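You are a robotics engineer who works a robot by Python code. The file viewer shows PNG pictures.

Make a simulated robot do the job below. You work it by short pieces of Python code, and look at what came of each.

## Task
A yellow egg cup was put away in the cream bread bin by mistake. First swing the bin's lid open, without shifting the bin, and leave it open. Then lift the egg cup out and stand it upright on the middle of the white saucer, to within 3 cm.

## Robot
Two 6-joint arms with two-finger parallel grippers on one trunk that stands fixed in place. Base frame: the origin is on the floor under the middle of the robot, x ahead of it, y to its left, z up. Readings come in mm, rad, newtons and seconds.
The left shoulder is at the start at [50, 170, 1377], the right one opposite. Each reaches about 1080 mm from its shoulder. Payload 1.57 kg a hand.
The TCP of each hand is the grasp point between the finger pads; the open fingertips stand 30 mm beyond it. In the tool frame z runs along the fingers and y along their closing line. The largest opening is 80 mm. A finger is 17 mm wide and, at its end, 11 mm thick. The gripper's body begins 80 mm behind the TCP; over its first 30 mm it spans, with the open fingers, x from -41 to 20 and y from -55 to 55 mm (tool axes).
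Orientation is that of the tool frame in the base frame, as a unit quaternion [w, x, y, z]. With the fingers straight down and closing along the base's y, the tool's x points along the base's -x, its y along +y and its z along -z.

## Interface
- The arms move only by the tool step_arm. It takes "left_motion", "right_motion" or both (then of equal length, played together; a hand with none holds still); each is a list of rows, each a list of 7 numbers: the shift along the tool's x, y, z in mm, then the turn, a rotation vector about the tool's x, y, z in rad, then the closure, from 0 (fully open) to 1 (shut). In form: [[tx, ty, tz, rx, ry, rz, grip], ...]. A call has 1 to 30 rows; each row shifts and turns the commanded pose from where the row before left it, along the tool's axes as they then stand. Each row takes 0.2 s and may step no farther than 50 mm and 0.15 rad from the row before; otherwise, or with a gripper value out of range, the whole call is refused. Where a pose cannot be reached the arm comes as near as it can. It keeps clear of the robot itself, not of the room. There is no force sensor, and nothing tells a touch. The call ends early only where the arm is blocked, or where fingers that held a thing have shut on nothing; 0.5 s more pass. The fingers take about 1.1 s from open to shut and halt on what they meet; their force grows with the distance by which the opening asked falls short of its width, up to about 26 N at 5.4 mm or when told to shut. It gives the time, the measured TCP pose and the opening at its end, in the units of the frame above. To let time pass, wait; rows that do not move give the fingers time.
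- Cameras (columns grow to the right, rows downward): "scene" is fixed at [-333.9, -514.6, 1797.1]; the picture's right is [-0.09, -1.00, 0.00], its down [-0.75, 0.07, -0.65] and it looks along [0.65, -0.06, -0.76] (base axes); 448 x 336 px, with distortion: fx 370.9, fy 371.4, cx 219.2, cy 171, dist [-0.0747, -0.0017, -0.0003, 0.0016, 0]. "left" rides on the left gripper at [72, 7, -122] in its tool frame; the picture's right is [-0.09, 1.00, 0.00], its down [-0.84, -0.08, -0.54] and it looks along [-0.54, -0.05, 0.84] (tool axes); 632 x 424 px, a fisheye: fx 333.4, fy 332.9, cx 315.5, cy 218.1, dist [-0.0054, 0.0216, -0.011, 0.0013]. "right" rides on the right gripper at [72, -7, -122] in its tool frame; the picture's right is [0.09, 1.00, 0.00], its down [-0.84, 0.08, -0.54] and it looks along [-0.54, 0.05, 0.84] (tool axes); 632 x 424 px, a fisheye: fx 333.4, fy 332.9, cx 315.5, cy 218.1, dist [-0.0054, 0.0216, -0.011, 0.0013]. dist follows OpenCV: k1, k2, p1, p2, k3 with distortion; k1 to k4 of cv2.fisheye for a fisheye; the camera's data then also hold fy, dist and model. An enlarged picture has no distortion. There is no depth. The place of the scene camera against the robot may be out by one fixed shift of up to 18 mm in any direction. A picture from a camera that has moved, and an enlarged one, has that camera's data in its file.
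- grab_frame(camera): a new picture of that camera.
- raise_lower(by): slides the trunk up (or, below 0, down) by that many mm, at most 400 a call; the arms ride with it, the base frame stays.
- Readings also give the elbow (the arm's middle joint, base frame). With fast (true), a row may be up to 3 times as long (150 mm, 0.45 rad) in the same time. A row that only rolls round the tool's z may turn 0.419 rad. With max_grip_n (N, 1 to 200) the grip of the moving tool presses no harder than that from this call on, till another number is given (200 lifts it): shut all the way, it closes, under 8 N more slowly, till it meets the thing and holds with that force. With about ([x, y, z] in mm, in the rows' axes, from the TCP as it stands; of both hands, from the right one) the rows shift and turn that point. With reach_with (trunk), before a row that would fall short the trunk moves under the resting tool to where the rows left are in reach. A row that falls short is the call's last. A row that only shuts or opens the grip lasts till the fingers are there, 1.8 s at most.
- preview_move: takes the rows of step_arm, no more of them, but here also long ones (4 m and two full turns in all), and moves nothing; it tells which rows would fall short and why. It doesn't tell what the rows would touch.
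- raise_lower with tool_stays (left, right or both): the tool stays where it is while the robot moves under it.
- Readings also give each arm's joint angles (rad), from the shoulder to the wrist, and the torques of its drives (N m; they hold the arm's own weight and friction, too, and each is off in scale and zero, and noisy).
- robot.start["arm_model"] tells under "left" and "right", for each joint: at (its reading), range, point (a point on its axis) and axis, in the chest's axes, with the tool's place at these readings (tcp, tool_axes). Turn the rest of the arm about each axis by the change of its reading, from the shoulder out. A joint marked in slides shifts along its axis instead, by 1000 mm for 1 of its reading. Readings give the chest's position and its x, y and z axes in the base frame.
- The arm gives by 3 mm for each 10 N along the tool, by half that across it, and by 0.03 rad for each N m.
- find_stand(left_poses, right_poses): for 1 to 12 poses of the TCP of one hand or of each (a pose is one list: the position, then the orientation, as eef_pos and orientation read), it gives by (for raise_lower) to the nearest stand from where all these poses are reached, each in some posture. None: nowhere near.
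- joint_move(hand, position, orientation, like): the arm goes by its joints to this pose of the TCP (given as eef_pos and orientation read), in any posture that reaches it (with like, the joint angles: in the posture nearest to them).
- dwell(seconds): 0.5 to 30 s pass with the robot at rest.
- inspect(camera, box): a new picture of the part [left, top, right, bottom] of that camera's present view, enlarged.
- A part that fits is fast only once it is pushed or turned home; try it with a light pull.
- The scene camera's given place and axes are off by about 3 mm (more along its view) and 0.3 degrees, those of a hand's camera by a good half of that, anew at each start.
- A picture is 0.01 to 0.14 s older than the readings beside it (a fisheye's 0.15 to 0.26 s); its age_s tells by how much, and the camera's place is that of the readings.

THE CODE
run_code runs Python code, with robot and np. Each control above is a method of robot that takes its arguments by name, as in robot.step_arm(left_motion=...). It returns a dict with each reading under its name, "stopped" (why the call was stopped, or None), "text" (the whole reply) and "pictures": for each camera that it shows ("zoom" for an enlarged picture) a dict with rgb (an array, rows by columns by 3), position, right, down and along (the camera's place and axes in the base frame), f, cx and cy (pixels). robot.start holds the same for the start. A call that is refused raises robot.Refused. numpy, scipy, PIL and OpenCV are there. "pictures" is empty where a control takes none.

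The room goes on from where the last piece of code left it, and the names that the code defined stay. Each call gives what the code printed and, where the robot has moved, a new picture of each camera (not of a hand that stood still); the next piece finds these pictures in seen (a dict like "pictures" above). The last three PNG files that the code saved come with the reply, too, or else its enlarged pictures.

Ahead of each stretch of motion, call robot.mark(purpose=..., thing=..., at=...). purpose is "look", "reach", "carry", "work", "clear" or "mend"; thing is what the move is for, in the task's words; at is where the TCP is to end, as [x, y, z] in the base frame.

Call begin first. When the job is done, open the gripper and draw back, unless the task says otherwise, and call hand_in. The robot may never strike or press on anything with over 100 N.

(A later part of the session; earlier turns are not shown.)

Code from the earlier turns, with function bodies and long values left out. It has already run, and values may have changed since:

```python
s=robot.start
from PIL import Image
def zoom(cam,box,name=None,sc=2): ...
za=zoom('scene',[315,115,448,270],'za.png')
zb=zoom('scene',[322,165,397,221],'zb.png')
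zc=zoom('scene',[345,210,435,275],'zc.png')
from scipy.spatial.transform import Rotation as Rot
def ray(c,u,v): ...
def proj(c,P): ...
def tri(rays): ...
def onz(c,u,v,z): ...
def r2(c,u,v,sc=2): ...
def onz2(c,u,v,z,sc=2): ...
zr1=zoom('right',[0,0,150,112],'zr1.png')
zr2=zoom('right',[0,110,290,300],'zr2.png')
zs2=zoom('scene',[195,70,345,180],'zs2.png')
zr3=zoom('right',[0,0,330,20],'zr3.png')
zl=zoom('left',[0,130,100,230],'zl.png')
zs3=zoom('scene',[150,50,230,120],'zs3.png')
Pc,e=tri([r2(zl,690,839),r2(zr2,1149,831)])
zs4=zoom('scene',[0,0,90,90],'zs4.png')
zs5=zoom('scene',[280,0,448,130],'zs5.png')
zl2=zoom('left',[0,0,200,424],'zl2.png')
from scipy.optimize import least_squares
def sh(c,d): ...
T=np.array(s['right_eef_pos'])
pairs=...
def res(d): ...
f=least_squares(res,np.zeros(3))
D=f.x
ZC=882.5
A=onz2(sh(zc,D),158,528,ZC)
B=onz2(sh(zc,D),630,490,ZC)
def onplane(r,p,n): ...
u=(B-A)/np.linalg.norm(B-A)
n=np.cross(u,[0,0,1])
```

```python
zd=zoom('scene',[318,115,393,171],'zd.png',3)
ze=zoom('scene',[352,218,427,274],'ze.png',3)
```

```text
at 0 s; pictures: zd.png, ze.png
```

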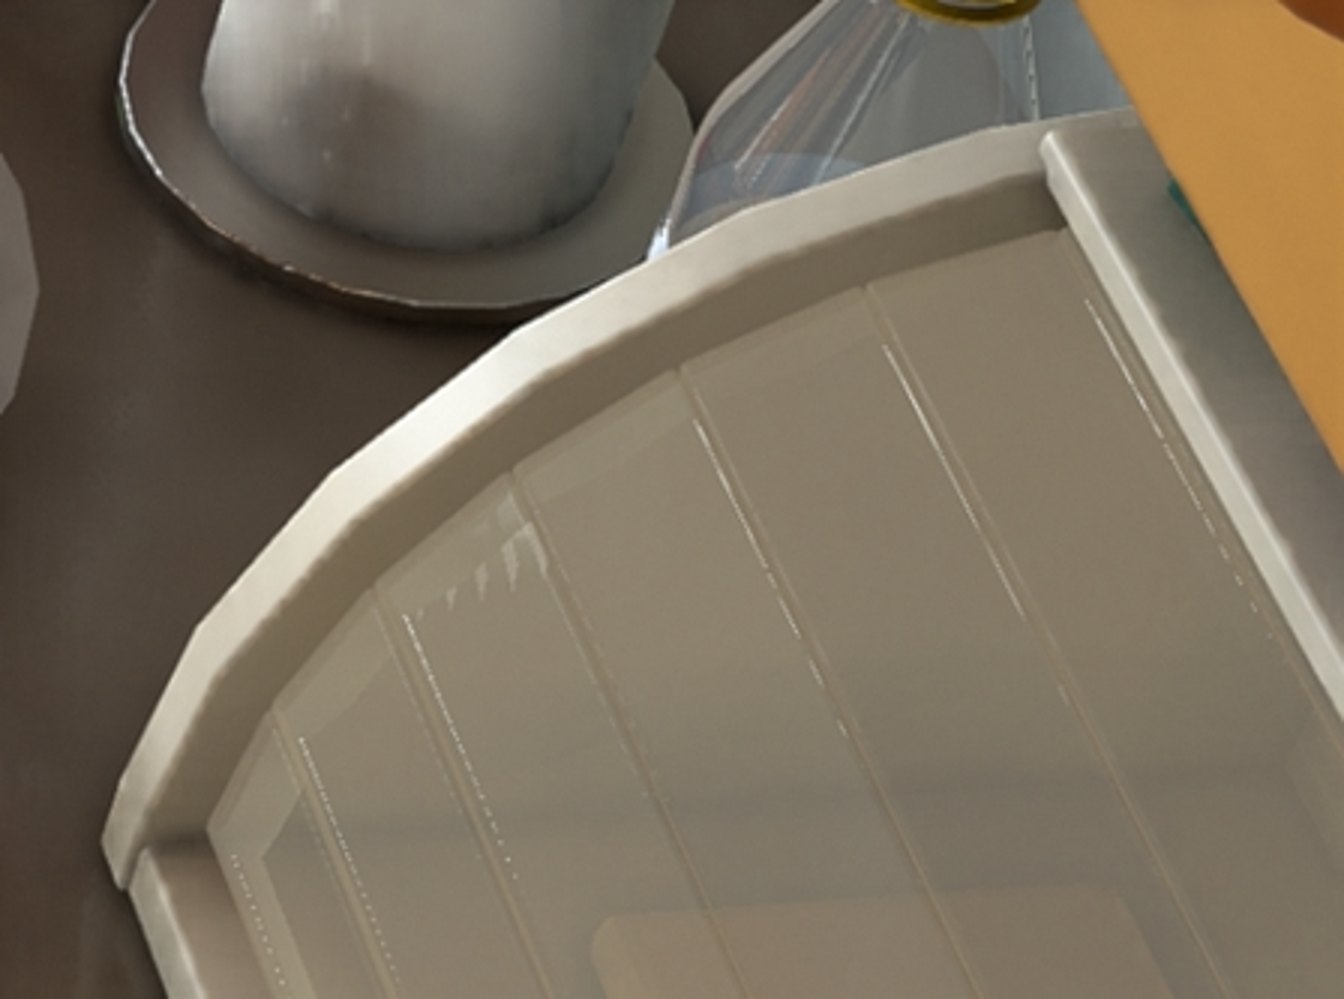

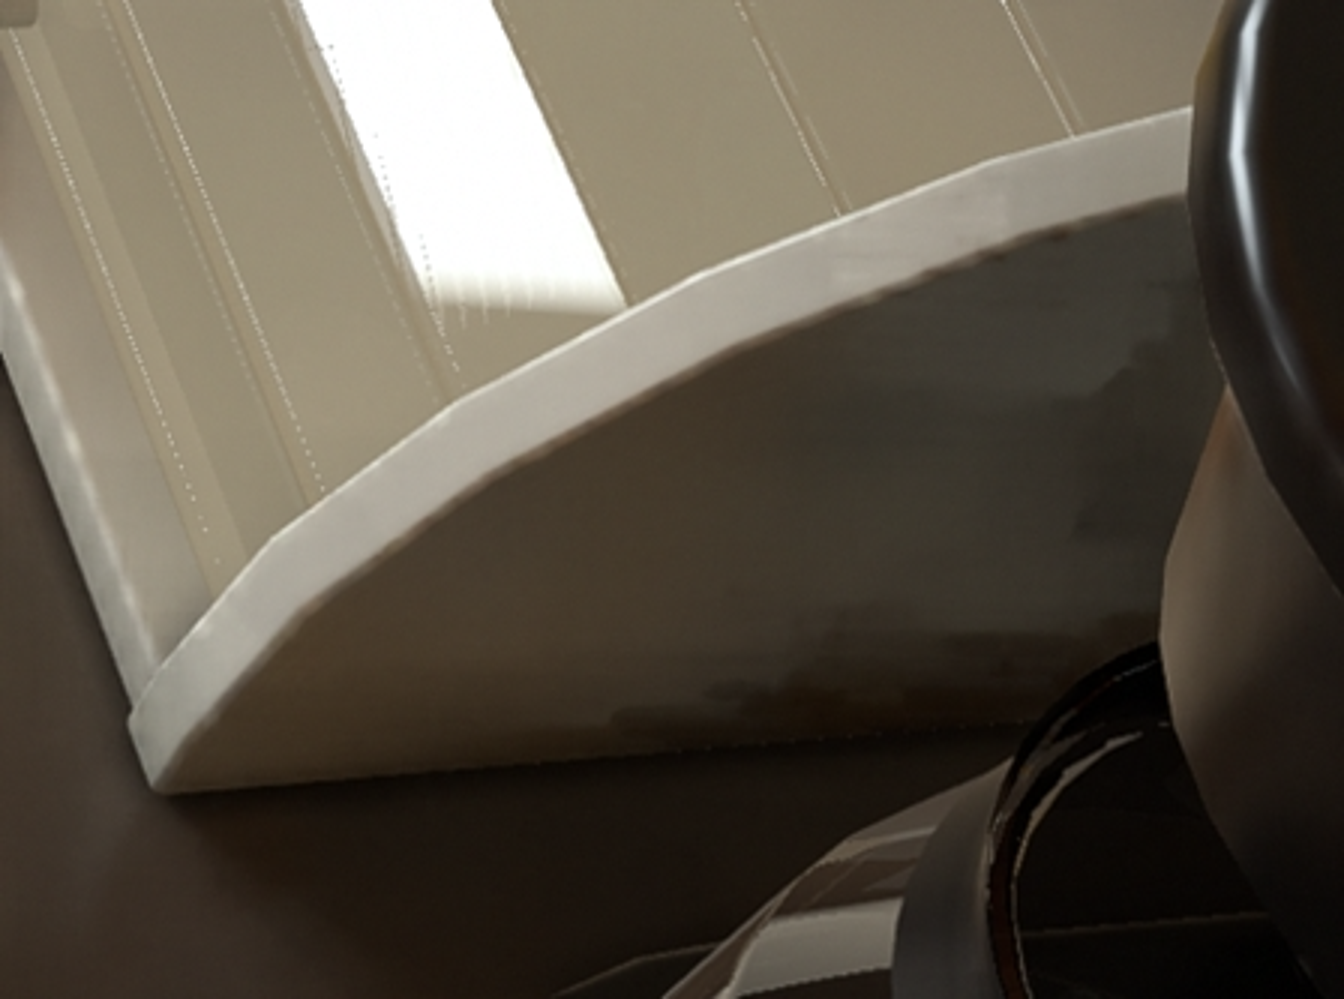

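```python
zd_=sh(zd,D);ze_=sh(ze,D);zb_=sh(zb,D);za_=sh(za,D)
Fi=onz2(zd_,122,889,ZC,3);print('far inner bottom',Fi, 'from right cam',onz2(zr1,618,1094,ZC),onz2(zr1,632,1125,ZC))
def circ(P):
    P=np.array(P);f=least_squares(lambda c:np.hypot(P[:,1]-c[0],P[:,2]-c[1])-c[2],[-1090,900,150]);return f.x,f.fun
for X in (Fi[0],Fi[0]-3):
    P=[onplane(r2(zd_,*p,3),[X,0,0],np.array([1,0,0])) for p in [(207,830),(272,710),(374,587),(511,470),(678,366),(865,284),(1062,229)]]
    print(np.array(P),circ(P))
    Q=[onplane(r2(zd_,*p,3),[X,0,0],np.array([1,0,0])) for p in [(140,830),(220,672),(360,518),(545,378),(780,255),(1042,170)]]
    print(np.array(Q),circ(Q))
    print('sill',onplane(r2(zd_,145,850,3),[X,0,0],np.array([1,0,0])),'roof',onplane(r2(zd_,1045,137,3),[X,0,0],np.array([1,0,0])),onplane(r2(zd_,1045,137,3),[X+11,0,0],np.array([1,0,0])))
Q=[onplane(r2(zd_,*p,3),[458.6,0,0],np.array([1,0,0])) for p in [(103,838),(120,778),(197,625),(333,470),(516,328),(744,209),(1000,127)]]
print(np.array(Q),circ(Q))
Q=[onplane(r2(ze_,*p,3),[103,0,0],np.array([1,0,0])) for p in [(130,715),(160,668),(272,538),(452,403),(695,274),(988,158)]]
print(np.array(Q),circ(Q))
print('handle',onz2(zb_,162,245,921),onz2(zb_,290,610,921),onz2(zb_,378,617,921),onz2(zb_,227,235,921))
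print('bar edges',onz2(zb_,200,430,921),onz2(zb_,238,420,921))
for z in (940,950,960): print('cup rim',onz2(zb_,540,354,z),onz2(zb_,445,335,z),onz2(zb_,636,375,z))
print('cup foot left',onz2(zb_,414,430,894))
```

```text
far inner bottom [ 448.8 -939.6  882.5] from right cam [ 446.5 -939.9  882.5] [ 459.6 -940.8  882.5]
[[  448.8  -952.5   897.9]
 [  448.8  -957.2   930.3]
 [  448.8  -968.5   961.6]
 [  448.8  -986.3   989.6]
 [  448.8 -1009.9  1013. ]
 [  448.8 -1038.2  1030.2]
 [  448.8 -1069.8  1040.4]] (array([-1101.2,   895.7,   148.4]), array([ 0.3, -0.3, -0.2,  0. ,  0.3,  0.2, -0.2]))
[[  448.8  -939.4   899.2]
 [  448.8  -944.8   941.6]
 [  448.8  -961.4   979.8]
 [  448.8  -986.4  1012.1]
 [  448.8 -1020.6  1038.4]
 [  448.8 -1061.5  1054.6]] (array([-1099.9,   898.7,   160.6]), array([-0.1,  0.3, -0.1, -0.1,  0.1,  0. ]))
sill [ 448.8 -941.7  893.3] roof [  448.8 -1059.5  1062.3] [  459.8 -1067.1  1051.9]
[[  445.8  -950.9   901.4]
 [  445.8  -955.6   933.6]
 [  445.8  -966.8   964.8]
 [  445.8  -984.5   992.7]
 [  445.8 -1008.   1016. ]
 [  445.8 -1036.2  1033.1]
 [  445.8 -1067.7  1043.4]] (array([-1099. ,   899.1,   147.8]), array([ 0.3, -0.3, -0.2,  0. ,  0.3,  0.2, -0.2]))
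[[  445.8  -937.8   902.6]
 [  445.8  -943.2   944.9]
 [  445.8  -959.7   983. ]
 [  445.8  -984.6  1015.1]
 [  445.8 -1018.6  1041.3]
 [  445.8 -1059.4  1057.5]] (array([-1097.7,   902.1,   160. ]), array([-0.1,  0.3, -0.1, -0.1,  0.1,  0. ]))
sill [ 445.8 -940.   896.8] roof [  445.8 -1057.4  1065.1] [  456.8 -1065.   1054.7]
[[  458.6  -937.9   886.2]
 [  458.6  -937.5   903.1]
 [  458.6  -942.8   944. ]
 [  458.6  -958.8   982.4]
 [  458.6  -983.5  1015.1]
 [  458.6 -1017.   1040.4]
 [  458.6 -1057.4  1056. ]] (array([-1094.8,   903.2,   157.5]), array([ 0.3, -0.2, -0.2, -0.2,  0.3,  0.2, -0.2]))
[[  103.   -939.1   885.8]
 [  103.   -939.3   901.5]
 [  103.   -944.5   942.1]
 [  103.   -959.8   980.2]
 [  103.   -984.7  1012.9]
 [  103.  -1017.5  1039.3]] (array([-1102.1,   899.7,   163.3]), array([ 0.3, -0.4, -0. ,  0.3, -0.1,  0. ]))
handle [ 331.4 -932.3  921. ] [ 218.2 -930.   921. ] [ 214.3 -950.6  921. ] [ 333.2 -950.1  921. ]
bar edges [ 272.7 -924.4  921. ] [ 274.9 -934.8  921. ]
cup rim [  274.9 -1006.9   940. ] [ 282.8 -985.3  940. ] [  266.5 -1028.3   940. ]
cup rim [  267.9 -1001.2   950. ] [ 275.6 -979.9  950. ] [  259.5 -1022.3   950. ]
cup rim [ 260.8 -995.5  960. ] [ 268.5 -974.4  960. ] [  252.6 -1016.4   960. ]
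cup foot left [ 286.4 -992.   894. ]
at 0 s; pictures: none, as the robot has not moved
```

```python
print('inner back corner',onplane(r2(zd_,1290,750,3),[447.5,0,0],np.array([1,0,0])))
print('floor line',onplane(r2(zd_,700,795,3),[447.5,0,0],np.array([1,0,0])))
print('counter back',onz2(sh(zs5,D),440,535,ZC))
def enh(z,name,sc=3,lo=None,hi=None,crop=None):
    a=z['rgb'].astype(float)
    if lo is None: lo,hi=np.percentile(a,[3,97])
    a=np.clip((a-lo)/(hi-lo),0,1)*255
    im=Image.fromarray(a.astype(np.uint8)); im.resize((im.width*sc,im.height*sc),Image.BICUBIC).save(name)
zf=zoom('scene',[350,115,425,171]);enh(zf,'zf.png',lo=70,hi=190)
zg=zoom('scene',[373,165,448,221]);enh(zg,'zg.png',lo=70,hi=190)
enh(za,'za_e.png',lo=70,hi=190)
```

```text
inner back corner [  447.5 -1160.6   901.6]
floor line [  447.5 -1046.5   900. ]
counter back [  748.3 -1188.9   882.5]
at 0 s; pictures: zf.png, zg.png, za_e.png
```

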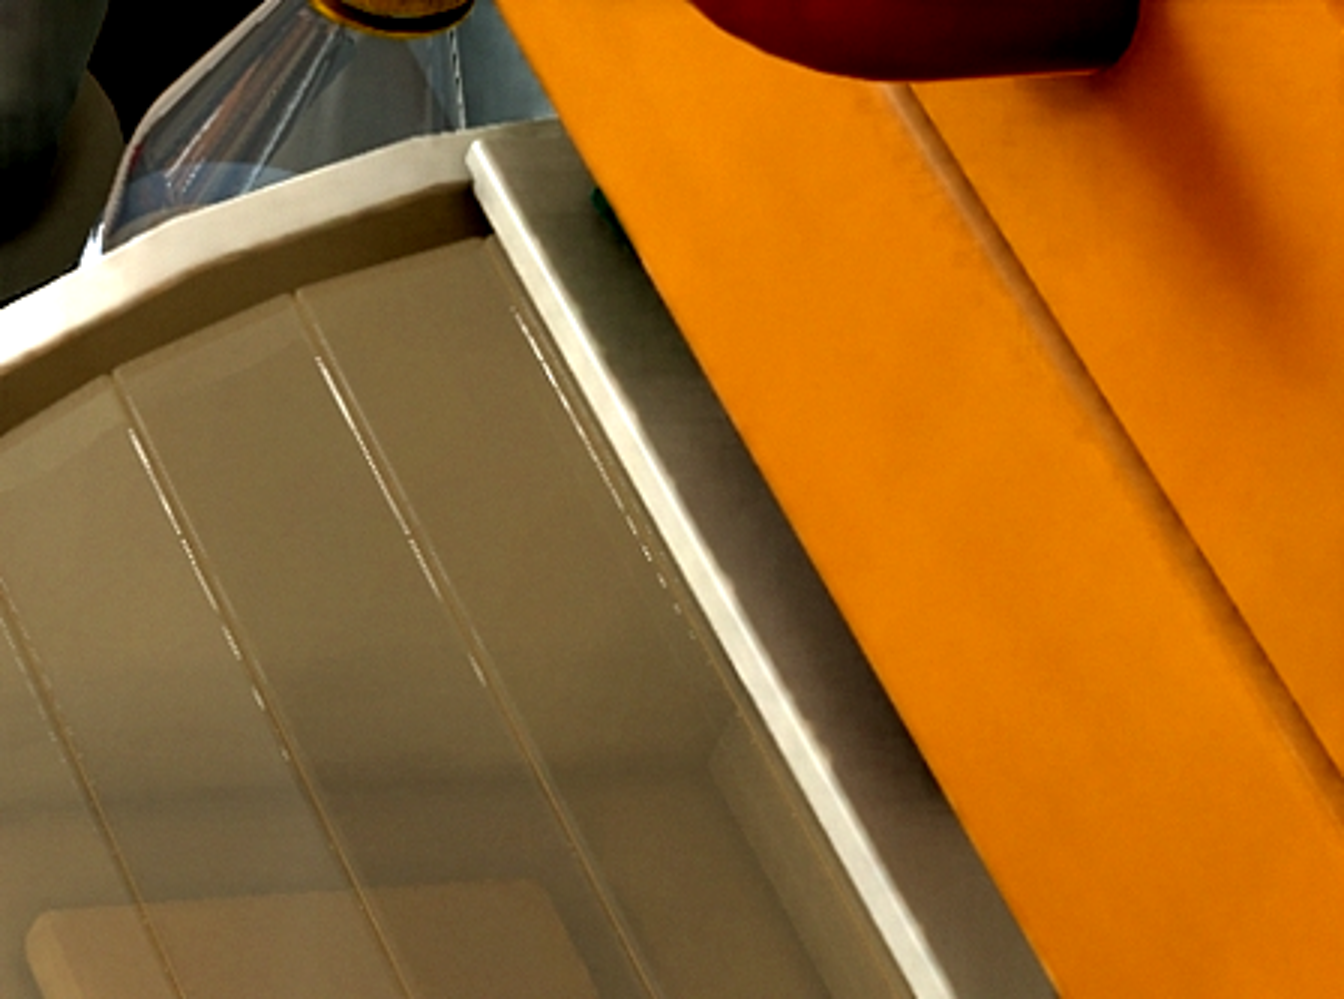

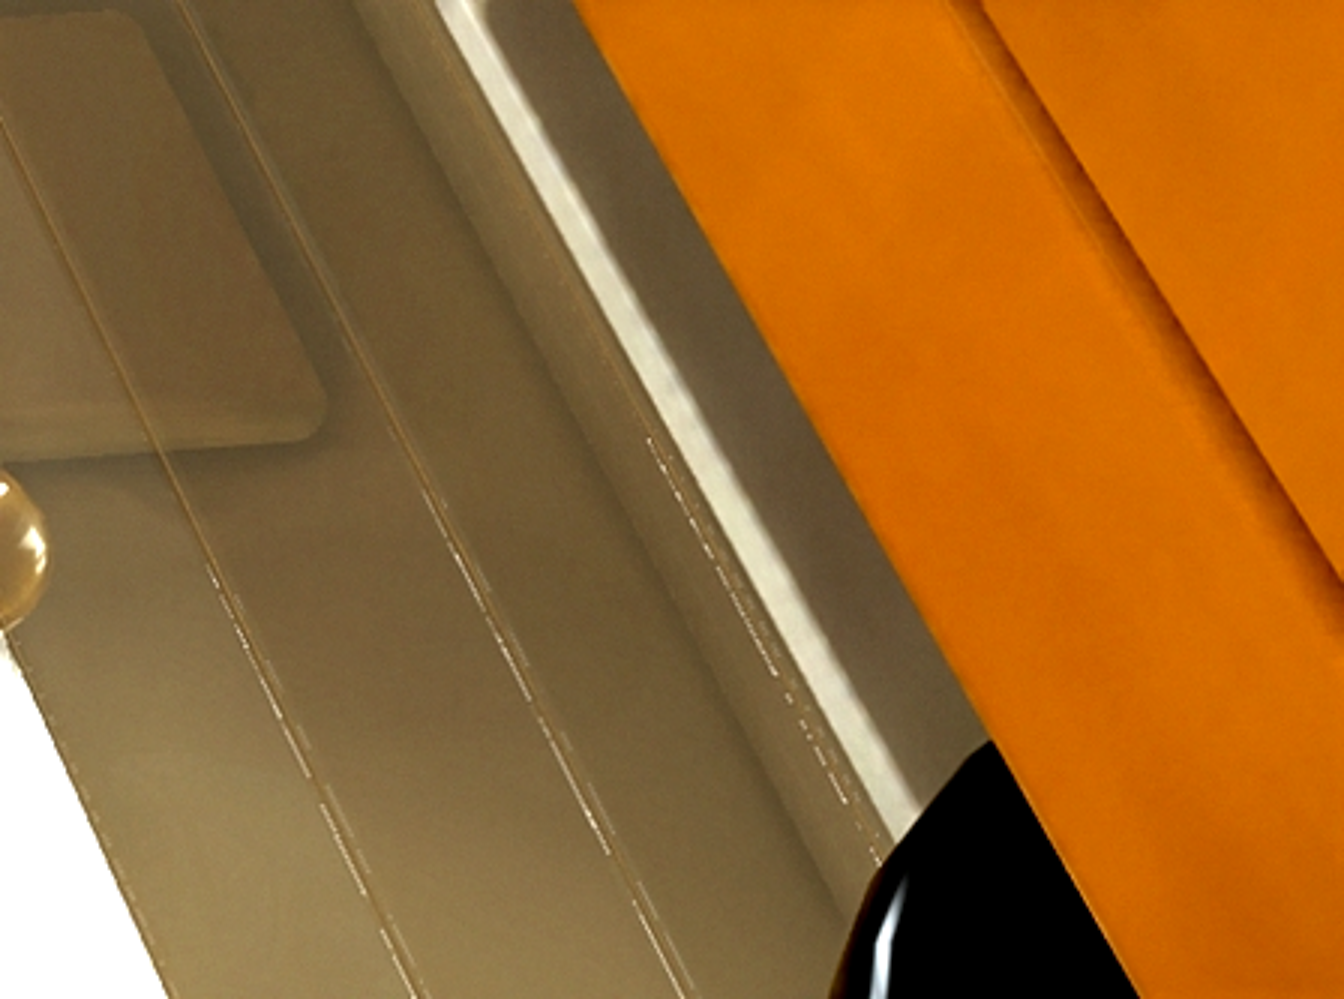

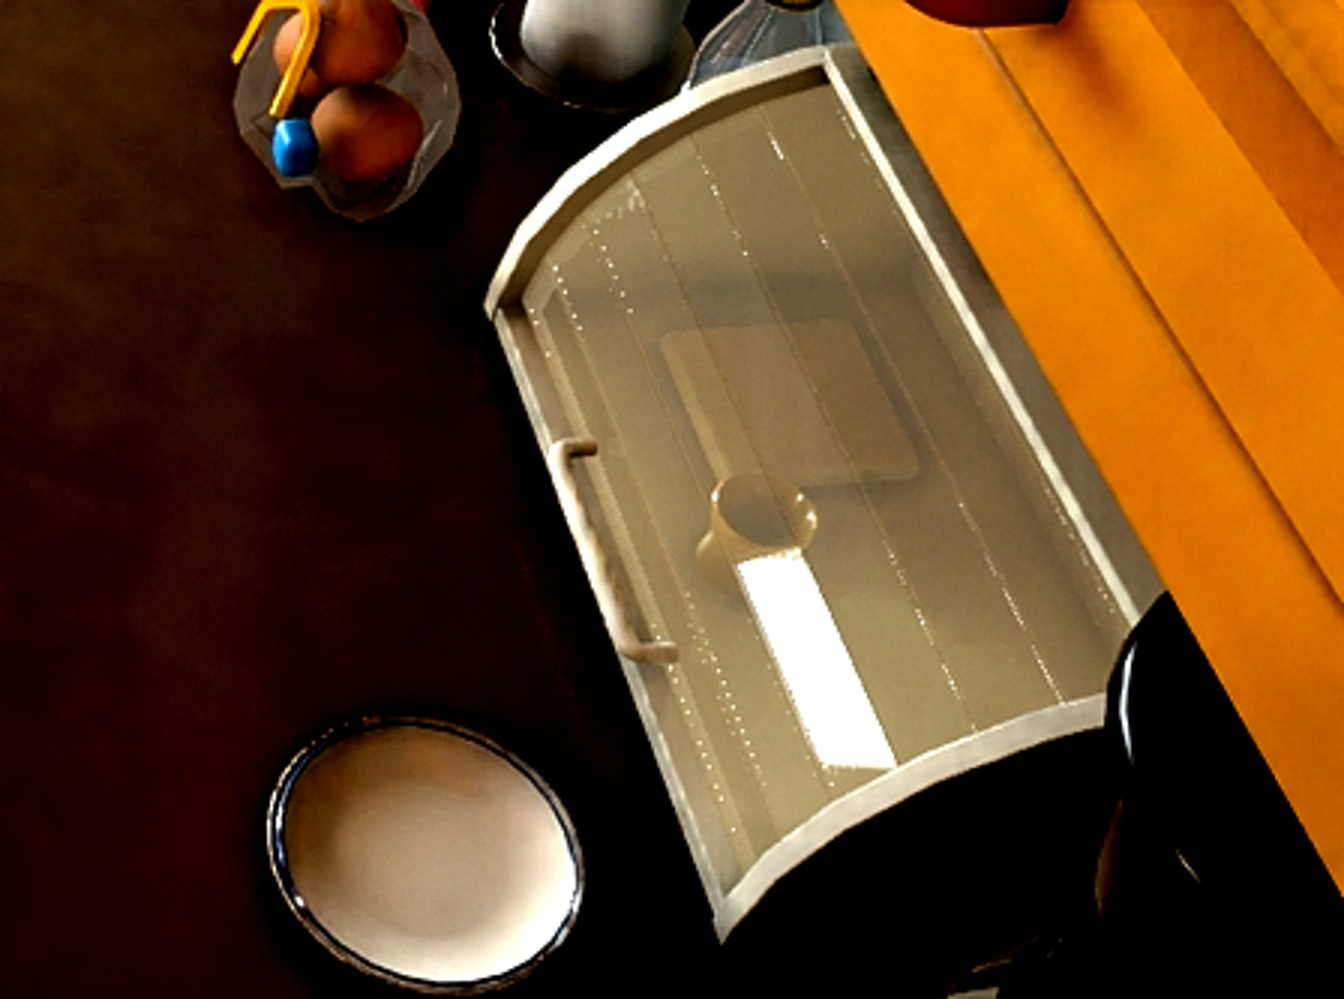

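```python
zs5_=sh(zs5,D)
print('cupboard corner if x=751',onplane(r2(zs5_,170,5),[751,0,0],np.array([1,0,0])))
for Y in (-800,-850,-900,-950):
    n=np.array([0,1,0]);print(Y,[onplane(r2(zs5_,*p),[0,Y,0],n) for p in [(170,5),(545,665),(403,175),(492,305),(556,400),(680,583)]])
print('grey thing',onz2(zr3,210,1058,ZC),onz2(zr3,310,1175,ZC))
print('base handle',[onplane(r2(zl2,*p),[0,-595,0],np.array([0,1,0])) for p in [(35,118),(150,290)]])
S=s['pictures']
print('table edge',[onz(S['left'],*p,750) for p in [(370,330),(385,275),(415,228),(480,170)]])
print('chair feet',[onz(S['left'],*p,0) for p in [(331,162),(390,114)]])
print('chair top',tri([ray(sh(S['scene'],D),108,24),ray(S['left'],322,338)]))
def Rq(q): return Rot.from_quat([q[1],q[2],q[3],q[0]])
def qR(R): q=R.as_quat(); return [q[3],q[0],q[1],q[2]]
def Rh(p):
    p=np.radians(p);z=np.array([0,-np.cos(p),-np.sin(p)]);x=np.array([-1.,0,0]);return Rot.from_matrix(np.c_[x,np.cross(z,x),z])
def rows_from(P0,R0,poses):
    rows=[]
    for P,R,g in poses:
        rows.append([*map(float,R0.inv().apply(np.array(P)-P0)),*map(float,(R0.inv()*R).as_rotvec()),float(g)]);P0,R0=np.array(P,float),R
    return rows
P0=np.array(s['right_eef_pos']);R0=Rq(s['right_orientation'])
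r=robot.preview_move(right_motion=rows_from(P0,R0,[([274,-800,1000],Rh(30),.5)]));print(r['text'])
r=robot.find_stand(right_poses=[[274,-912,929,*qR(Rh(25))]]);print(r['text'])
r=robot.find_stand(right_poses=[[274,-912,929,*qR(Rh(25))],[274,-1035,1075,*qR(Rh(50))]]);print(r['text'])
```

```text
cupboard corner if x=751 [ 751.  -888.3 1309. ]
-800 [array([ 491.9, -800. , 1425.2]), array([  43.7, -800. , 1426.2]), array([ 222.1, -800. , 1486.1]), array([ 140.8, -800. , 1487.1]), array([  90.5, -800. , 1487.3]), array([   8.4, -800. , 1488. ])]
-850 [array([ 638.7, -850. , 1359.4]), array([ 110.2, -850. , 1360.6]), array([ 320.6, -850. , 1431.2]), array([ 224.7, -850. , 1432.3]), array([ 165.3, -850. , 1432.6]), array([  68.5, -850. , 1433.3])]
-900 [array([ 785.5, -900. , 1293.5]), array([ 176.7, -900. , 1294.9]), array([ 419. , -900. , 1376.2]), array([ 308.6, -900. , 1377.5]), array([ 240.1, -900. , 1377.9]), array([ 128.6, -900. , 1378.7])]
-950 [array([ 932.3, -950. , 1227.6]), array([ 243.2, -950. , 1229.2]), array([ 517.5, -950. , 1321.3]), array([ 392.5, -950. , 1322.7]), array([ 315. , -950. , 1323.1]), array([ 188.8, -950. , 1324.1])]
grey thing [  569.1 -1195.6   882.5] [  658.2 -1196.7   882.5]
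base handle [array([ 284.8, -595. ,  810.2]), array([ 389.4, -595. ,  810. ])]
table edge [array([1269.2,  -12.7,  750. ]), array([1077.1,   17.2,  750. ]), array([957.5,  74.7, 750. ]), array([837.2, 198.4, 750. ])]
chair feet [array([1126.2,  -74.5,    0. ]), array([934.9, 175.5,   0. ])]
chair top (array([1016. , -163.2, 1039.1]), [84.1, 84.1])
right hand would fall short: row 1 (row 1: the arm can't take that pose from this posture; short by 380.0 mm and 1.03 rad; no clear posture reaches the last pose from here; with reach_with the robot looks for a place from which the rows are in reach)
by: None
by: None
at 0 s; pictures: scene
```

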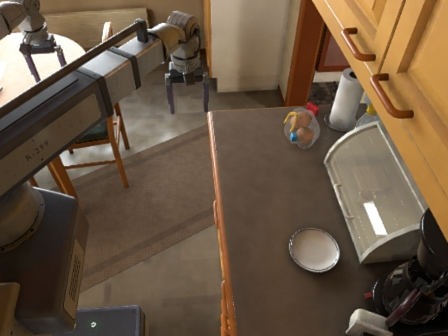

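```python
def fs(*poses):
    return robot.find_stand(right_poses=[[*map(float,P),*qR(R)] for P,R in poses])['text']
for P,R in [([467,-508,1155],R0),([467,-508,1100],R0),([467,-508,1000],R0),([467,-508,930],R0),([274,-750,1155],R0),([274,-750,1000],R0),([274,-912,1155],Rh(60)),([274,-912,1283],Rh(25)),([274,-912,1000],Rh(60)),([274,-912,930],Rh(60)),([274,-912,930],Rh(45)),([274,-912,930],Rh(35)),([274,-912,930],Rh(30)),([274,-912,1083],Rh(25)),([274,-912,983],Rh(25))]:
    print(P,np.degrees(np.arcsin(-R.as_matrix()[2,2])).round(),fs((P,R)))
for P,R in [([467,-508,1135],R0),([467,-508,1100],R0),([467,-508,1000],R0),([274,-750,1155],R0),([274,-912,1283],Rh(25))]:
    print(P,robot.preview_move(right_motion=rows_from(P0,R0,[(P,R,0)]))['text'])
```

```text
[467, -508, 1155] 90.0 by: None
[467, -508, 1100] 90.0 by: None
[467, -508, 1000] 90.0 by: None
[467, -508, 930] 90.0 by: None
[274, -750, 1155] 90.0 by: None
[274, -750, 1000] 90.0 by: None
[274, -912, 1155] 60.0 by: None
[274, -912, 1283] 25.0 by: 0.0
[274, -912, 1000] 60.0 by: None
[274, -912, 930] 60.0 by: None
[274, -912, 930] 45.0 by: None
[274, -912, 930] 35.0 by: None
[274, -912, 930] 30.0 by: None
[274, -912, 1083] 25.0 by: -200.0
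[274, -912, 983] 25.0 by: -300.0
[467, -508, 1135] right hand would fall short: row 1 (row 1: the arm can't take that pose from this posture; short by 20.0 mm and 0.0 rad; no clear posture reaches the last pose from here; with reach_with the robot looks for a place from which the rows are in reach)
[467, -508, 1100] right hand would fall short: row 1 (row 1: the arm can't take that pose from this posture; short by 55.0 mm and 0.0 rad; no clear posture reaches the last pose from here; with reach_with the robot looks for a place from which the rows are in reach)
[467, -508, 1000] right hand would fall short: row 1 (row 1: the arm can't take that pose from this posture; short by 155.0 mm and 0.0 rad; no clear posture reaches the last pose from here; with reach_with the robot looks for a place from which the rows are in reach)
[274, -750, 1155] every row is in reach
[274, -912, 1283] right hand would fall short: row 1 (row 1: the arm can't take that pose from this posture; short by 461.0 mm and 1.117 rad; another posture of the arm reaches the last pose; with reach_with the robot looks for a place from which the rows are in reach)
at 0 s; pictures: scene
```

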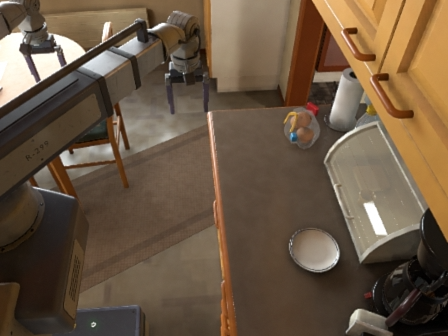

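```python
M=s['arm_model']['right']
def fk(q,st):
    P=np.array(M['tcp'],float);R=np.array(M['tool_axes'],float).T
    for i in range(6,-1,-1):
        a=np.array(M['axis'][i],float);d=q[i]-M['at'][i]
        if np.linalg.norm(a)==0: continue
        a/=np.linalg.norm(a)
        if M['slides'][i]: P=P+a*d*1000
        else:
            Q=Rot.from_rotvec(a*d).as_matrix();p=np.array(M['point'][i]);P=p+Q@(P-p);R=Q@R
    C=np.array(st['chest axes']).T
    return np.array(st['chest position'])+C@P,Rot.from_matrix(C@R)
def ik(P,R,st,q0=None):
    if q0 is None:q0=st['right_joint angles']
    def mk(x): return [x[0],0,x[1],x[1],x[2],x[3],x[4]]
    def f(x):
        p,r=fk(mk(x),st);return np.r_[p+[0,0,x[5]]-P,200*(r.inv()*R).as_rotvec()]
    o=least_squares(f,[q0[0],q0[2],q0[4],q0[5],q0[6],0]);return np.array(mk(o.x)),o.x[5],o.cost
print(fk(s['right_joint angles'],s)[0],s['right_eef_pos'])
def Rt(p,roll=0,yaw=0): return Rot.from_euler('z',yaw,degrees=True)*Rh(p)*Rot.from_euler('z',roll,degrees=True)
for P,p,ro in [([274,-820,960],22,0),([274,-912,930],30,0),([274,-1000,1060],0,0),([274,-900,1120],-20,0),([270,-1000,935],35,-90),([270,-1000,935],35,90),([140,-820,935],35,-90),([140,-820,935],50,90)]:
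    R=Rt(p,ro);q,dz,c=ik(np.array(P),R,s,[1.2,0,.1,.1,-.7,-.6,-.8-np.radians(ro)]);print(P,p,ro,'camdir',R.as_matrix()[:,0],np.round(q,2).tolist(),round(dz),round(c,3))
```

```text
[ 467.  -506.9 1156. ] [467.1, -508.5, 1155.6]
[274, -820, 960] 22 0 camdir [-1.  0. -0.] [1.11, 0.0, 0.05, 0.05, -0.84, -0.59, -0.64] -334 0.0
[274, -912, 930] 30 0 camdir [-1.  0. -0.] [1.18, 0.0, 0.1, 0.1, -0.58, -0.64, -0.89] -336 0.0
[274, -1000, 1060] 0 0 camdir [-1.  0. -0.] [1.22, 0.0, 0.12, 0.12, -1.57, -0.35, -0.0] -316 0.0
[274, -900, 1120] -20 0 camdir [-1.  0.  0.] [1.17, 0.0, 0.08, 0.08, -2.32, -0.53, 0.67] -331 0.0
[270, -1000, 935] 35 -90 camdir [-0.  -0.6  0.8] [1.24, 0.0, 0.14, 0.14, -0.43, -0.68, -2.61] -315 0.0
[270, -1000, 935] 35 90 camdir [-0.   0.6 -0.8] [1.24, 0.0, 0.14, 0.14, -0.43, -0.68, -5.75] -315 0.0
[140, -820, 935] 35 -90 camdir [-0.  -0.6  0.8] [1.38, 0.0, 0.04, 0.04, -0.26, -0.64, -2.82] -315 0.0
[140, -820, 935] 50 90 camdir [-0.   0.8 -0.6] [1.4, 0.0, 0.06, 0.06, -0.15, -0.89, 0.23] -272 0.0
at 0 s; pictures: none, as the robot has not moved
```

```python
from scipy.spatial.transform import Slerp
LW=220.
def wrist(P,R): return np.array(P,float)-LW*R.as_matrix()[:,2]
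def tcp(W,R): return np.array(W,float)+LW*R.as_matrix()[:,2]
def ease(n,a=.25):
    t=np.arange(1,n+1)/n;v=1/(1-a)
    return np.where(t<a,v*t*t/(2*a),np.where(t>1-a,1-v*(1-t)**2/(2*a),v*(t-a/2)))
def wpath(P0,R0,xy,R1,n,g0,g1):
    W0=wrist(P0,R0);W1=wrist([xy[0],xy[1],0],R1);W1[2]=W0[2]
    sl=Slerp([0,1],Rot.concatenate([R0,R1]))
    return [(tcp(W0+(W1-W0)*u,sl(min(u,1))),sl(min(u,1)),g0+(g1-g0)*min(u,1)) for u in ease(n)]
def chk(rows):
    a=np.array(rows);print('rows',len(a),'max step',np.linalg.norm(a[:,:3],axis=1).max().round(1),np.linalg.norm(a[:,3:6],axis=1).max().round(3))
CP,CR=P0.copy(),R0
path=wpath(CP,CR,(274,-790),Rt(22),14,0,.675)
rows=rows_from(CP,CR,path);chk(rows)
print(robot.preview_move(right_motion=rows)['text'])
print(np.array([p[0] for p in path]))
```

```text
rows 14 max step 36.9 0.113
every row is in reach
[[ 464.5 -513.1 1155.6]
 [ 456.6 -526.9 1156.1]
 [ 443.5 -549.9 1157.9]
 [ 425.7 -580.5 1162.7]
 [ 407.3 -611.5 1170.3]
 [ 388.9 -641.5 1180.5]
 [ 370.6 -670.3 1193.2]
 [ 352.2 -697.5 1208.3]
 [ 333.8 -722.8 1225.4]
 [ 315.4 -746.1 1244.5]
 [ 297.6 -766.4 1264.5]
 [ 284.5 -780.  1280.2]
 [ 276.6 -787.6 1289.9]
 [ 274.  -790.  1293.2]]
at 0 s; pictures: scene
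```

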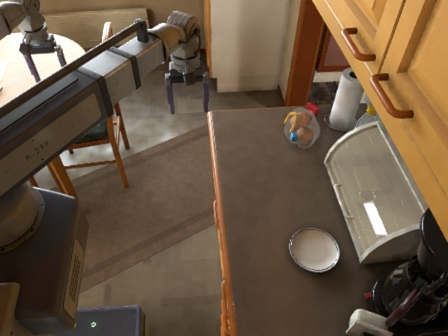

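```python
def show(r):
    R=Rq(r['right_orientation']);P=np.array(r['right_eef_pos'])
    print('stopped',r['stopped'],'t',r['t'],'P',P,'cmd',CP,'wrist',wrist(P,R),'pitch',np.degrees(np.arcsin(-R.as_matrix()[2,2])).round(1),'roterr',np.degrees((CR.inv()*R).as_rotvec()),'w',r['right_width'],'chest',r['chest position'])
    print(r['right_joint angles'],r['right_joint torques'])
def go(path,**kw):
    global CP,CR,last
    rows=rows_from(CP,CR,path);chk(rows)
    last=robot.step_arm(right_motion=rows,**kw)
    CP,CR=np.array(path[-1][0],float),path[-1][1]
    show(last)
    if last['stopped']: print(last['text'])
    return last
def lift(by):
    global CP,last
    last=robot.raise_lower(by=float(by));CP=CP+[0,0,by];show(last);return last
robot.mark(purpose='reach',thing="bread bin's lid handle",at=[274,-913,930])
r=go(path);print(r['text'])
```

```text
rows 14 max step 36.9 0.113
stopped None t 2.5 P [ 376.5 -657.8 1188.8] cmd [ 274.  -790.  1293.2] wrist [ 376.  -541.9 1375.8] pitch 58.2 roterr [-36.2  -0.2  -0. ] w 53.0 chest [0.3, -1.5, 1375.3]
[0.852, 0.0, 0.047, 0.047, -0.386, -1.161, -0.771] [-0.06, -0.19, -0.01, -0.15, -0.29, 0.23, -0.02]
t: 2.5
left_eef_pos: [647.8, -95.0, 1156.6]
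left_orientation: [0.0, 0.0, 1.0, 0.001]
left_width: 80.2
left_joint angles: [-0.415, 0.0, 0.112, 0.141, 0.0, -1.571, 0.415]
left_joint torques: [0.23, -0.02, 0.04, -0.1, 0.01, -0.01, -0.02]
left_elbow: [556.8, -51.1, 1376.1]
right_eef_pos: [376.5, -657.8, 1188.8]
right_orientation: [0.001, -0.001, 0.962, -0.274]
right_width: 53.0
right_joint angles: [0.852, 0.0, 0.047, 0.047, -0.386, -1.161, -0.771]
right_joint torques: [-0.06, -0.19, -0.01, -0.15, -0.29, 0.23, -0.02]
right_elbow: [307.3, -469.2, 1374.7]
right hand out of reach, approached as far as the arm can: row 7 (row 7: the arm can't take that pose from this posture; short by 12.0 mm and 0.035 rad)
right joints allow a turn about the tool's z of: [3.665, -2.094]
trunk travel left (down, up): [-882.0, 88.0]
chest position: [0.3, -1.5, 1375.3]
chest axes: [[1.0, 0.0, -0.0002], [0.0, 1.0, 0.0009], [0.0002, -0.0009, 1.0]]
at 3 s; pictures: scene, right
```

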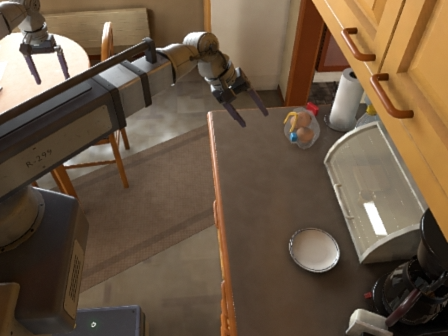

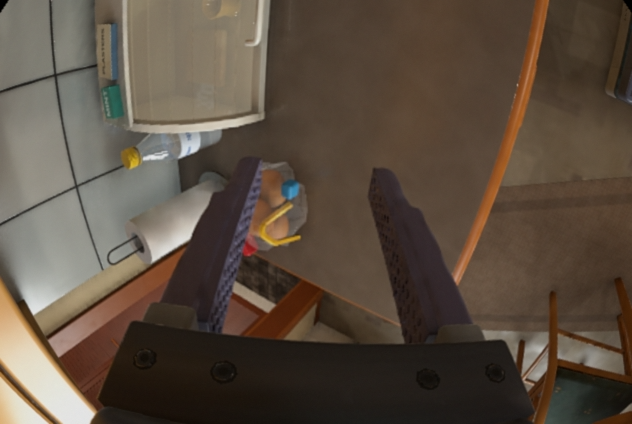

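```python
v1=seen['right']
zh1=zoom('right',[85,0,285,150],'zh1.png')
zh2=zoom('right',[90,50,190,150],'zh2.png')
zh3=zoom('right',[185,0,285,50],'zh3.png')
```

```text
at 3 s; pictures: zh1.png, zh2.png, zh3.png
```

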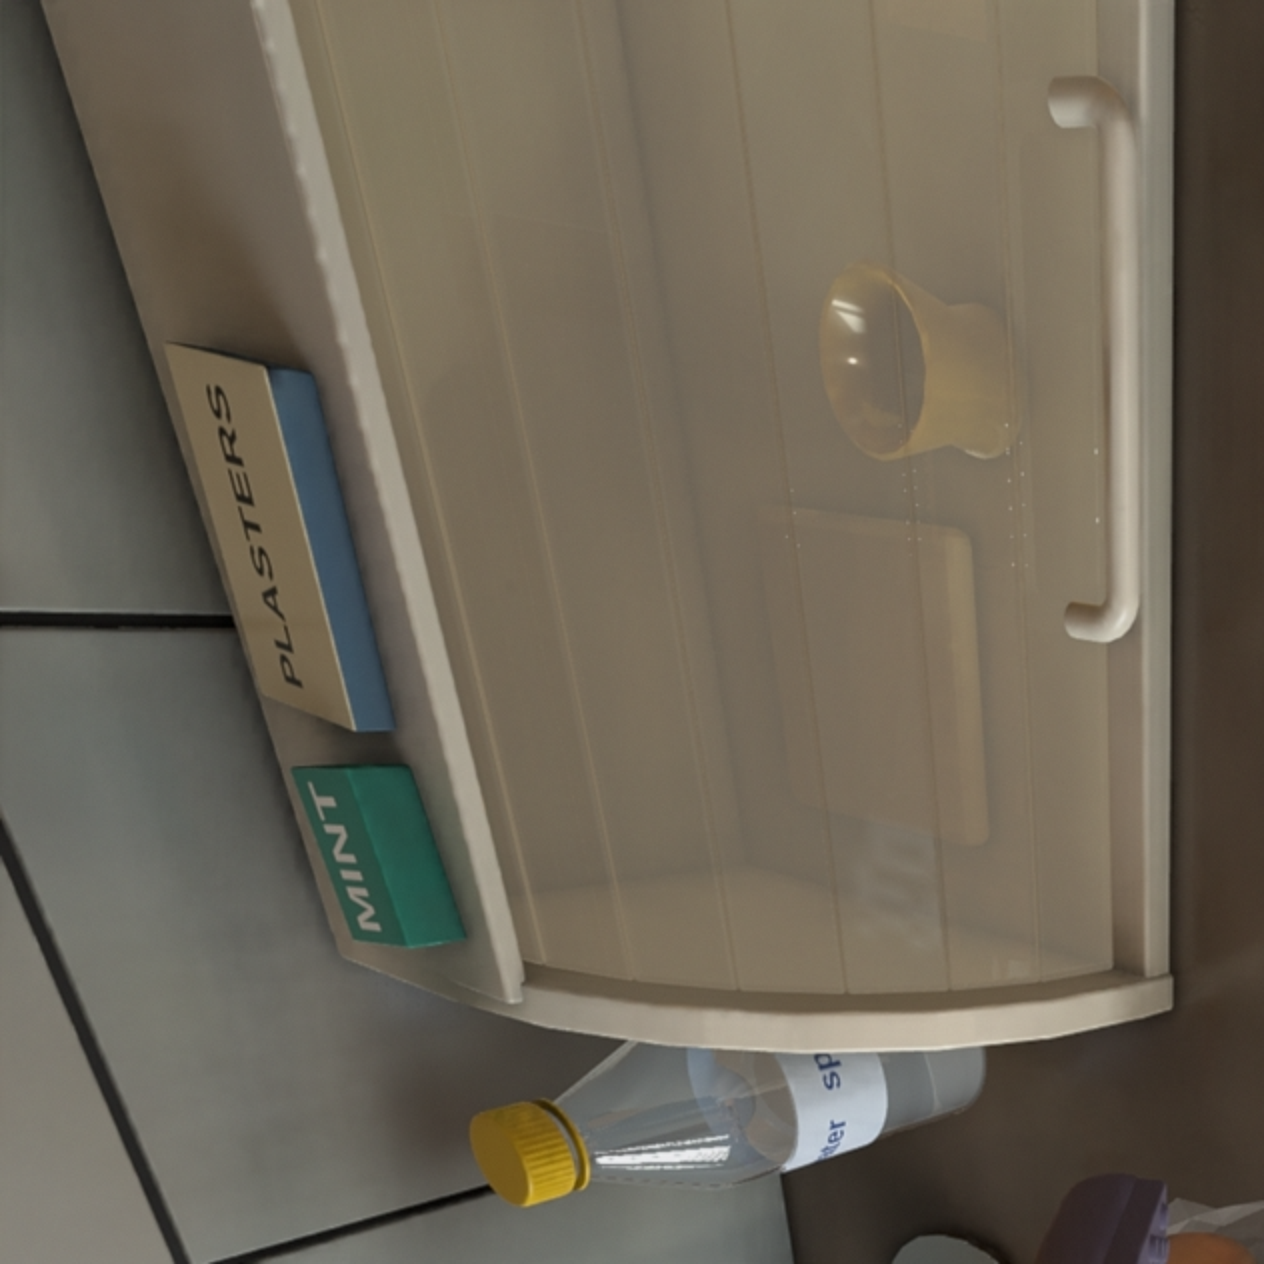

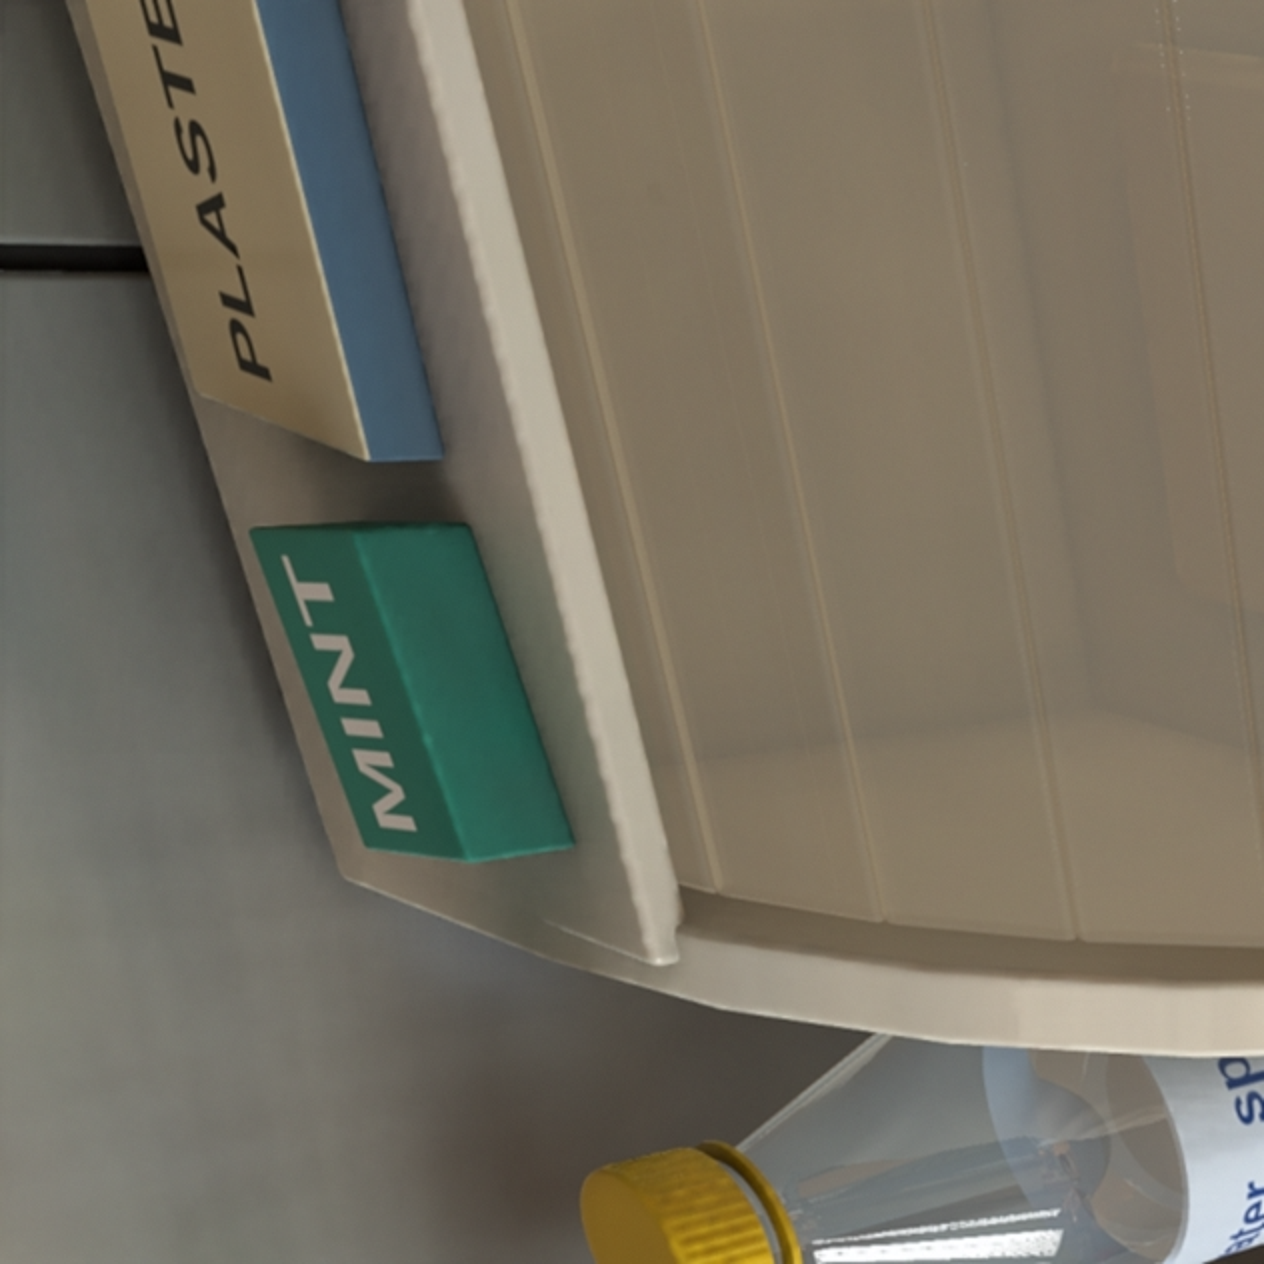

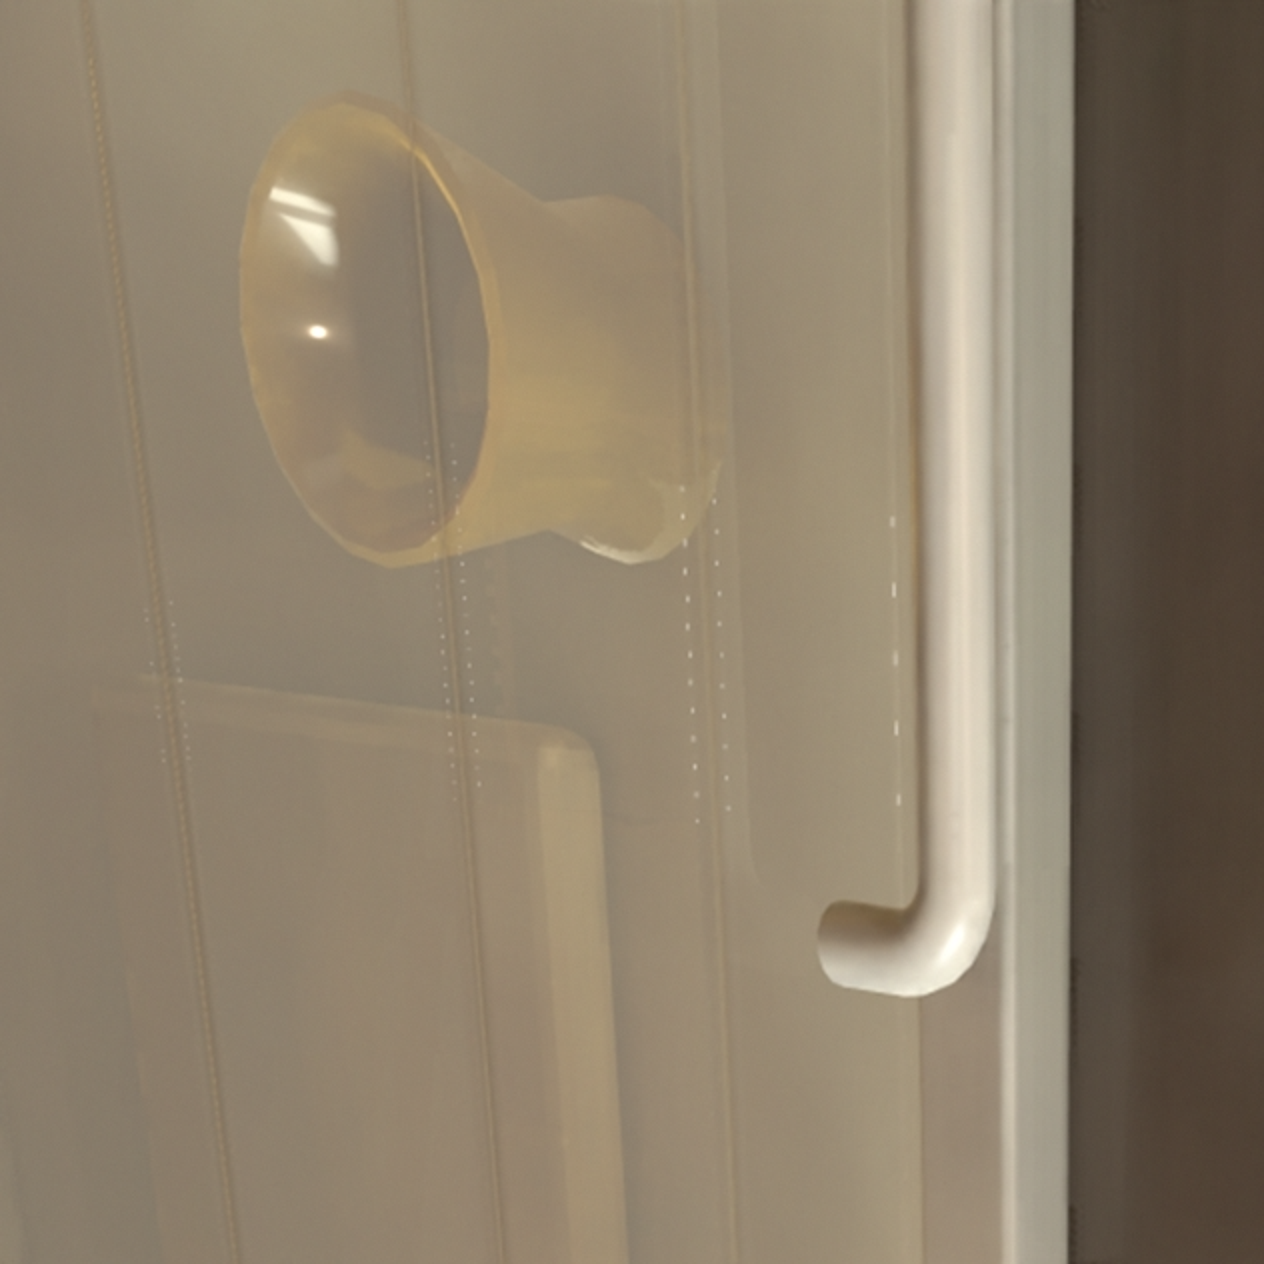

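```python
print('far post',tri([r2(zb_,227,235),r2(zr1,266,712),r2(zh3,840,943)]))
print('near post',tri([r2(zb_,375,617),r2(zh1,1060,102)]))
print('far bend',tri([r2(zb_,162,245),r2(zr1,330,712),r2(zh3,945,940)]))
print('near bend',tri([r2(zb_,290,610),r2(zh1,1110,108)]))
print('cup rim',tri([r2(zb_,540,354),r2(zh3,370,330)]))
print('roof corner',tri([r2(zd_,1047,135,3),r2(zh2,648,963)]),'roof back',onz2(zh2,346,877,1062))
CP=np.array(last['right_eef_pos']);CR=Rt(58.2)
for dz in (-4,-3,-2,-1.5,-1,-.5,0,.5,1,1.5,2,3,4):
    t=robot.preview_move(right_motion=rows_from(CP,CR,[(CP+[-10,-10,dz],CR,.4)]))['text'];print(dz,t[:140])
```

```text
far post (array([ 333. , -950.1,  921.5]), [0.2, 0.7, 0.5])
near post (array([ 213.3, -948.9,  922.4]), [0.3, 0.3])
far bend (array([ 331.1, -931.9,  920.3]), [0.8, 0.9, 0.6])
near bend (array([ 215.5, -928.1,  925.5]), [0.2, 0.2])
cup rim (array([  272.4, -1004.8,   943.4]), [0.2, 0.2])
roof corner (array([  449.4, -1059.8,  1063.8]), [1.3, 1.3]) roof back [  458.3 -1165.7  1062. ]
-4 every row is in reach
-3 every row is in reach
-2 every row is in reach
-1.5 every row is in reach
-1 every row is in reach
-0.5 every row is in reach
0 every row is in reach
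0.5 every row is in reach
1 right hand would fall short: row 1 (row 1: the arm can't take that pose from this posture; short by 8.0 mm and 0.0 rad; no clear posture rea
1.5 right hand would fall short: row 1 (row 1: the arm can't take that pose from this posture; short by 8.0 mm and 0.0 rad; no clear posture rea
2 right hand would fall short: row 1 (row 1: the arm can't take that pose from this posture; short by 8.0 mm and 0.0 rad; no clear posture rea
3 right hand would fall short: row 1 (row 1: the arm can't take that pose from this posture; short by 13.0 mm and 0.0 rad; no clear posture re
4 right hand would fall short: row 1 (row 1: the arm can't take that pose from this posture; short by 14.0 mm and 0.0 rad; no clear posture re
at 3 s; pictures: scene
```

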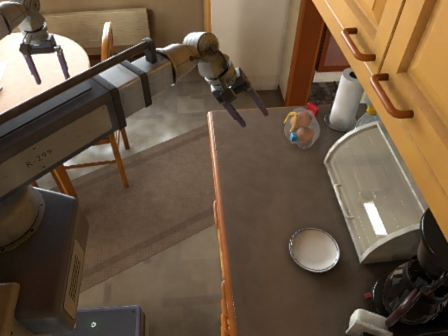

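```python
def ok(path): return robot.preview_move(right_motion=rows_from(CP,CR,path))['text'].startswith('every')
print([(dz,ok([(CP+[-10,-10,dz],CR,.4)])) for dz in (-12,-10,-8,-7,-6,-5.5,-5,-4.5,-4)])
def off(path,dz0,dz1):
    n=len(path);return [(P+[0,0,dz0+(dz1-dz0)*i/(n-1)],R,g) for i,(P,R,g) in enumerate(path)]
path=wpath(CP,CR,(274,-790),Rt(22),9,.34,.675)
print([(dz,ok(off(path,-2,dz))) for dz in (-12,-10,-8,-7,-6,-5,-4,-3,-2,-1,0,1,2,3)])
```

```text
[(-12, False), (-10, False), (-8, False), (-7, False), (-6, False), (-5.5, False), (-5, True), (-4.5, True), (-4, True)]
[(-12, False), (-10, False), (-8, True), (-7, True), (-6, True), (-5, True), (-4, True), (-3, True), (-2, True), (-1, False), (0, False), (1, False), (2, False), (3, False)]
at 3 s; pictures: scene
```

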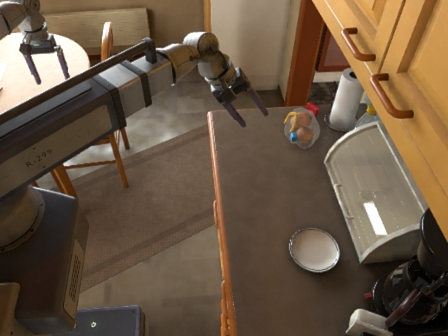

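```python
def band(path,dz0=-2.3,guess=None,it=5):
    f=lambda dz: ok(off(path,dz0,dz))
    c=None
    for d in (0,-4,4,-8,8,-12,12):
        if f((dz0 if guess is None else guess)+d): c=(dz0 if guess is None else guess)+d;break
    if c is None: return None
    out=[]
    for sg in (-1,1):
        a,b=c,c+sg*7
        for _ in range(it):
            m=(a+b)/2
            if f(m):a=m
            else:b=m
        out.append((a+b)/2)
    return round(float(np.mean(out)),2),round(out[1]-out[0],2)
W=wrist(CP,CR)
import time;t0=time.time()
print('none',band(wpath(CP,CR,CP[:2]+[-5,-5],CR,3,.4,.4)))
print('y-150',band(wpath(CP,CR,CP[:2]+[0,-150],CR,6,.4,.4)))
print('x+150',band(wpath(CP,CR,CP[:2]+[150,0],CR,6,.4,.4)))
print('pitch10',band(wpath(CP,CR,tcp(W,Rt(10))[:2],Rt(10),9,.4,.4)))
print('pitch35',band(wpath(CP,CR,tcp(W,Rt(35))[:2],Rt(35),9,.4,.4)))
print('pitch90',band(wpath(CP,CR,tcp(W,Rt(90))[:2],Rt(90),9,.4,.4)))
print(time.time()-t0)
```

```text
none (-3.07, 5.69)
y-150 (-2.85, 5.69)
x+150 (-2.96, 5.47)
pitch10 (-3.61, 7.66)
pitch35 (-4.16, 7.44)
pitch90 (-3.72, 4.81)
14.396049499511719
at 3 s; pictures: scene
```

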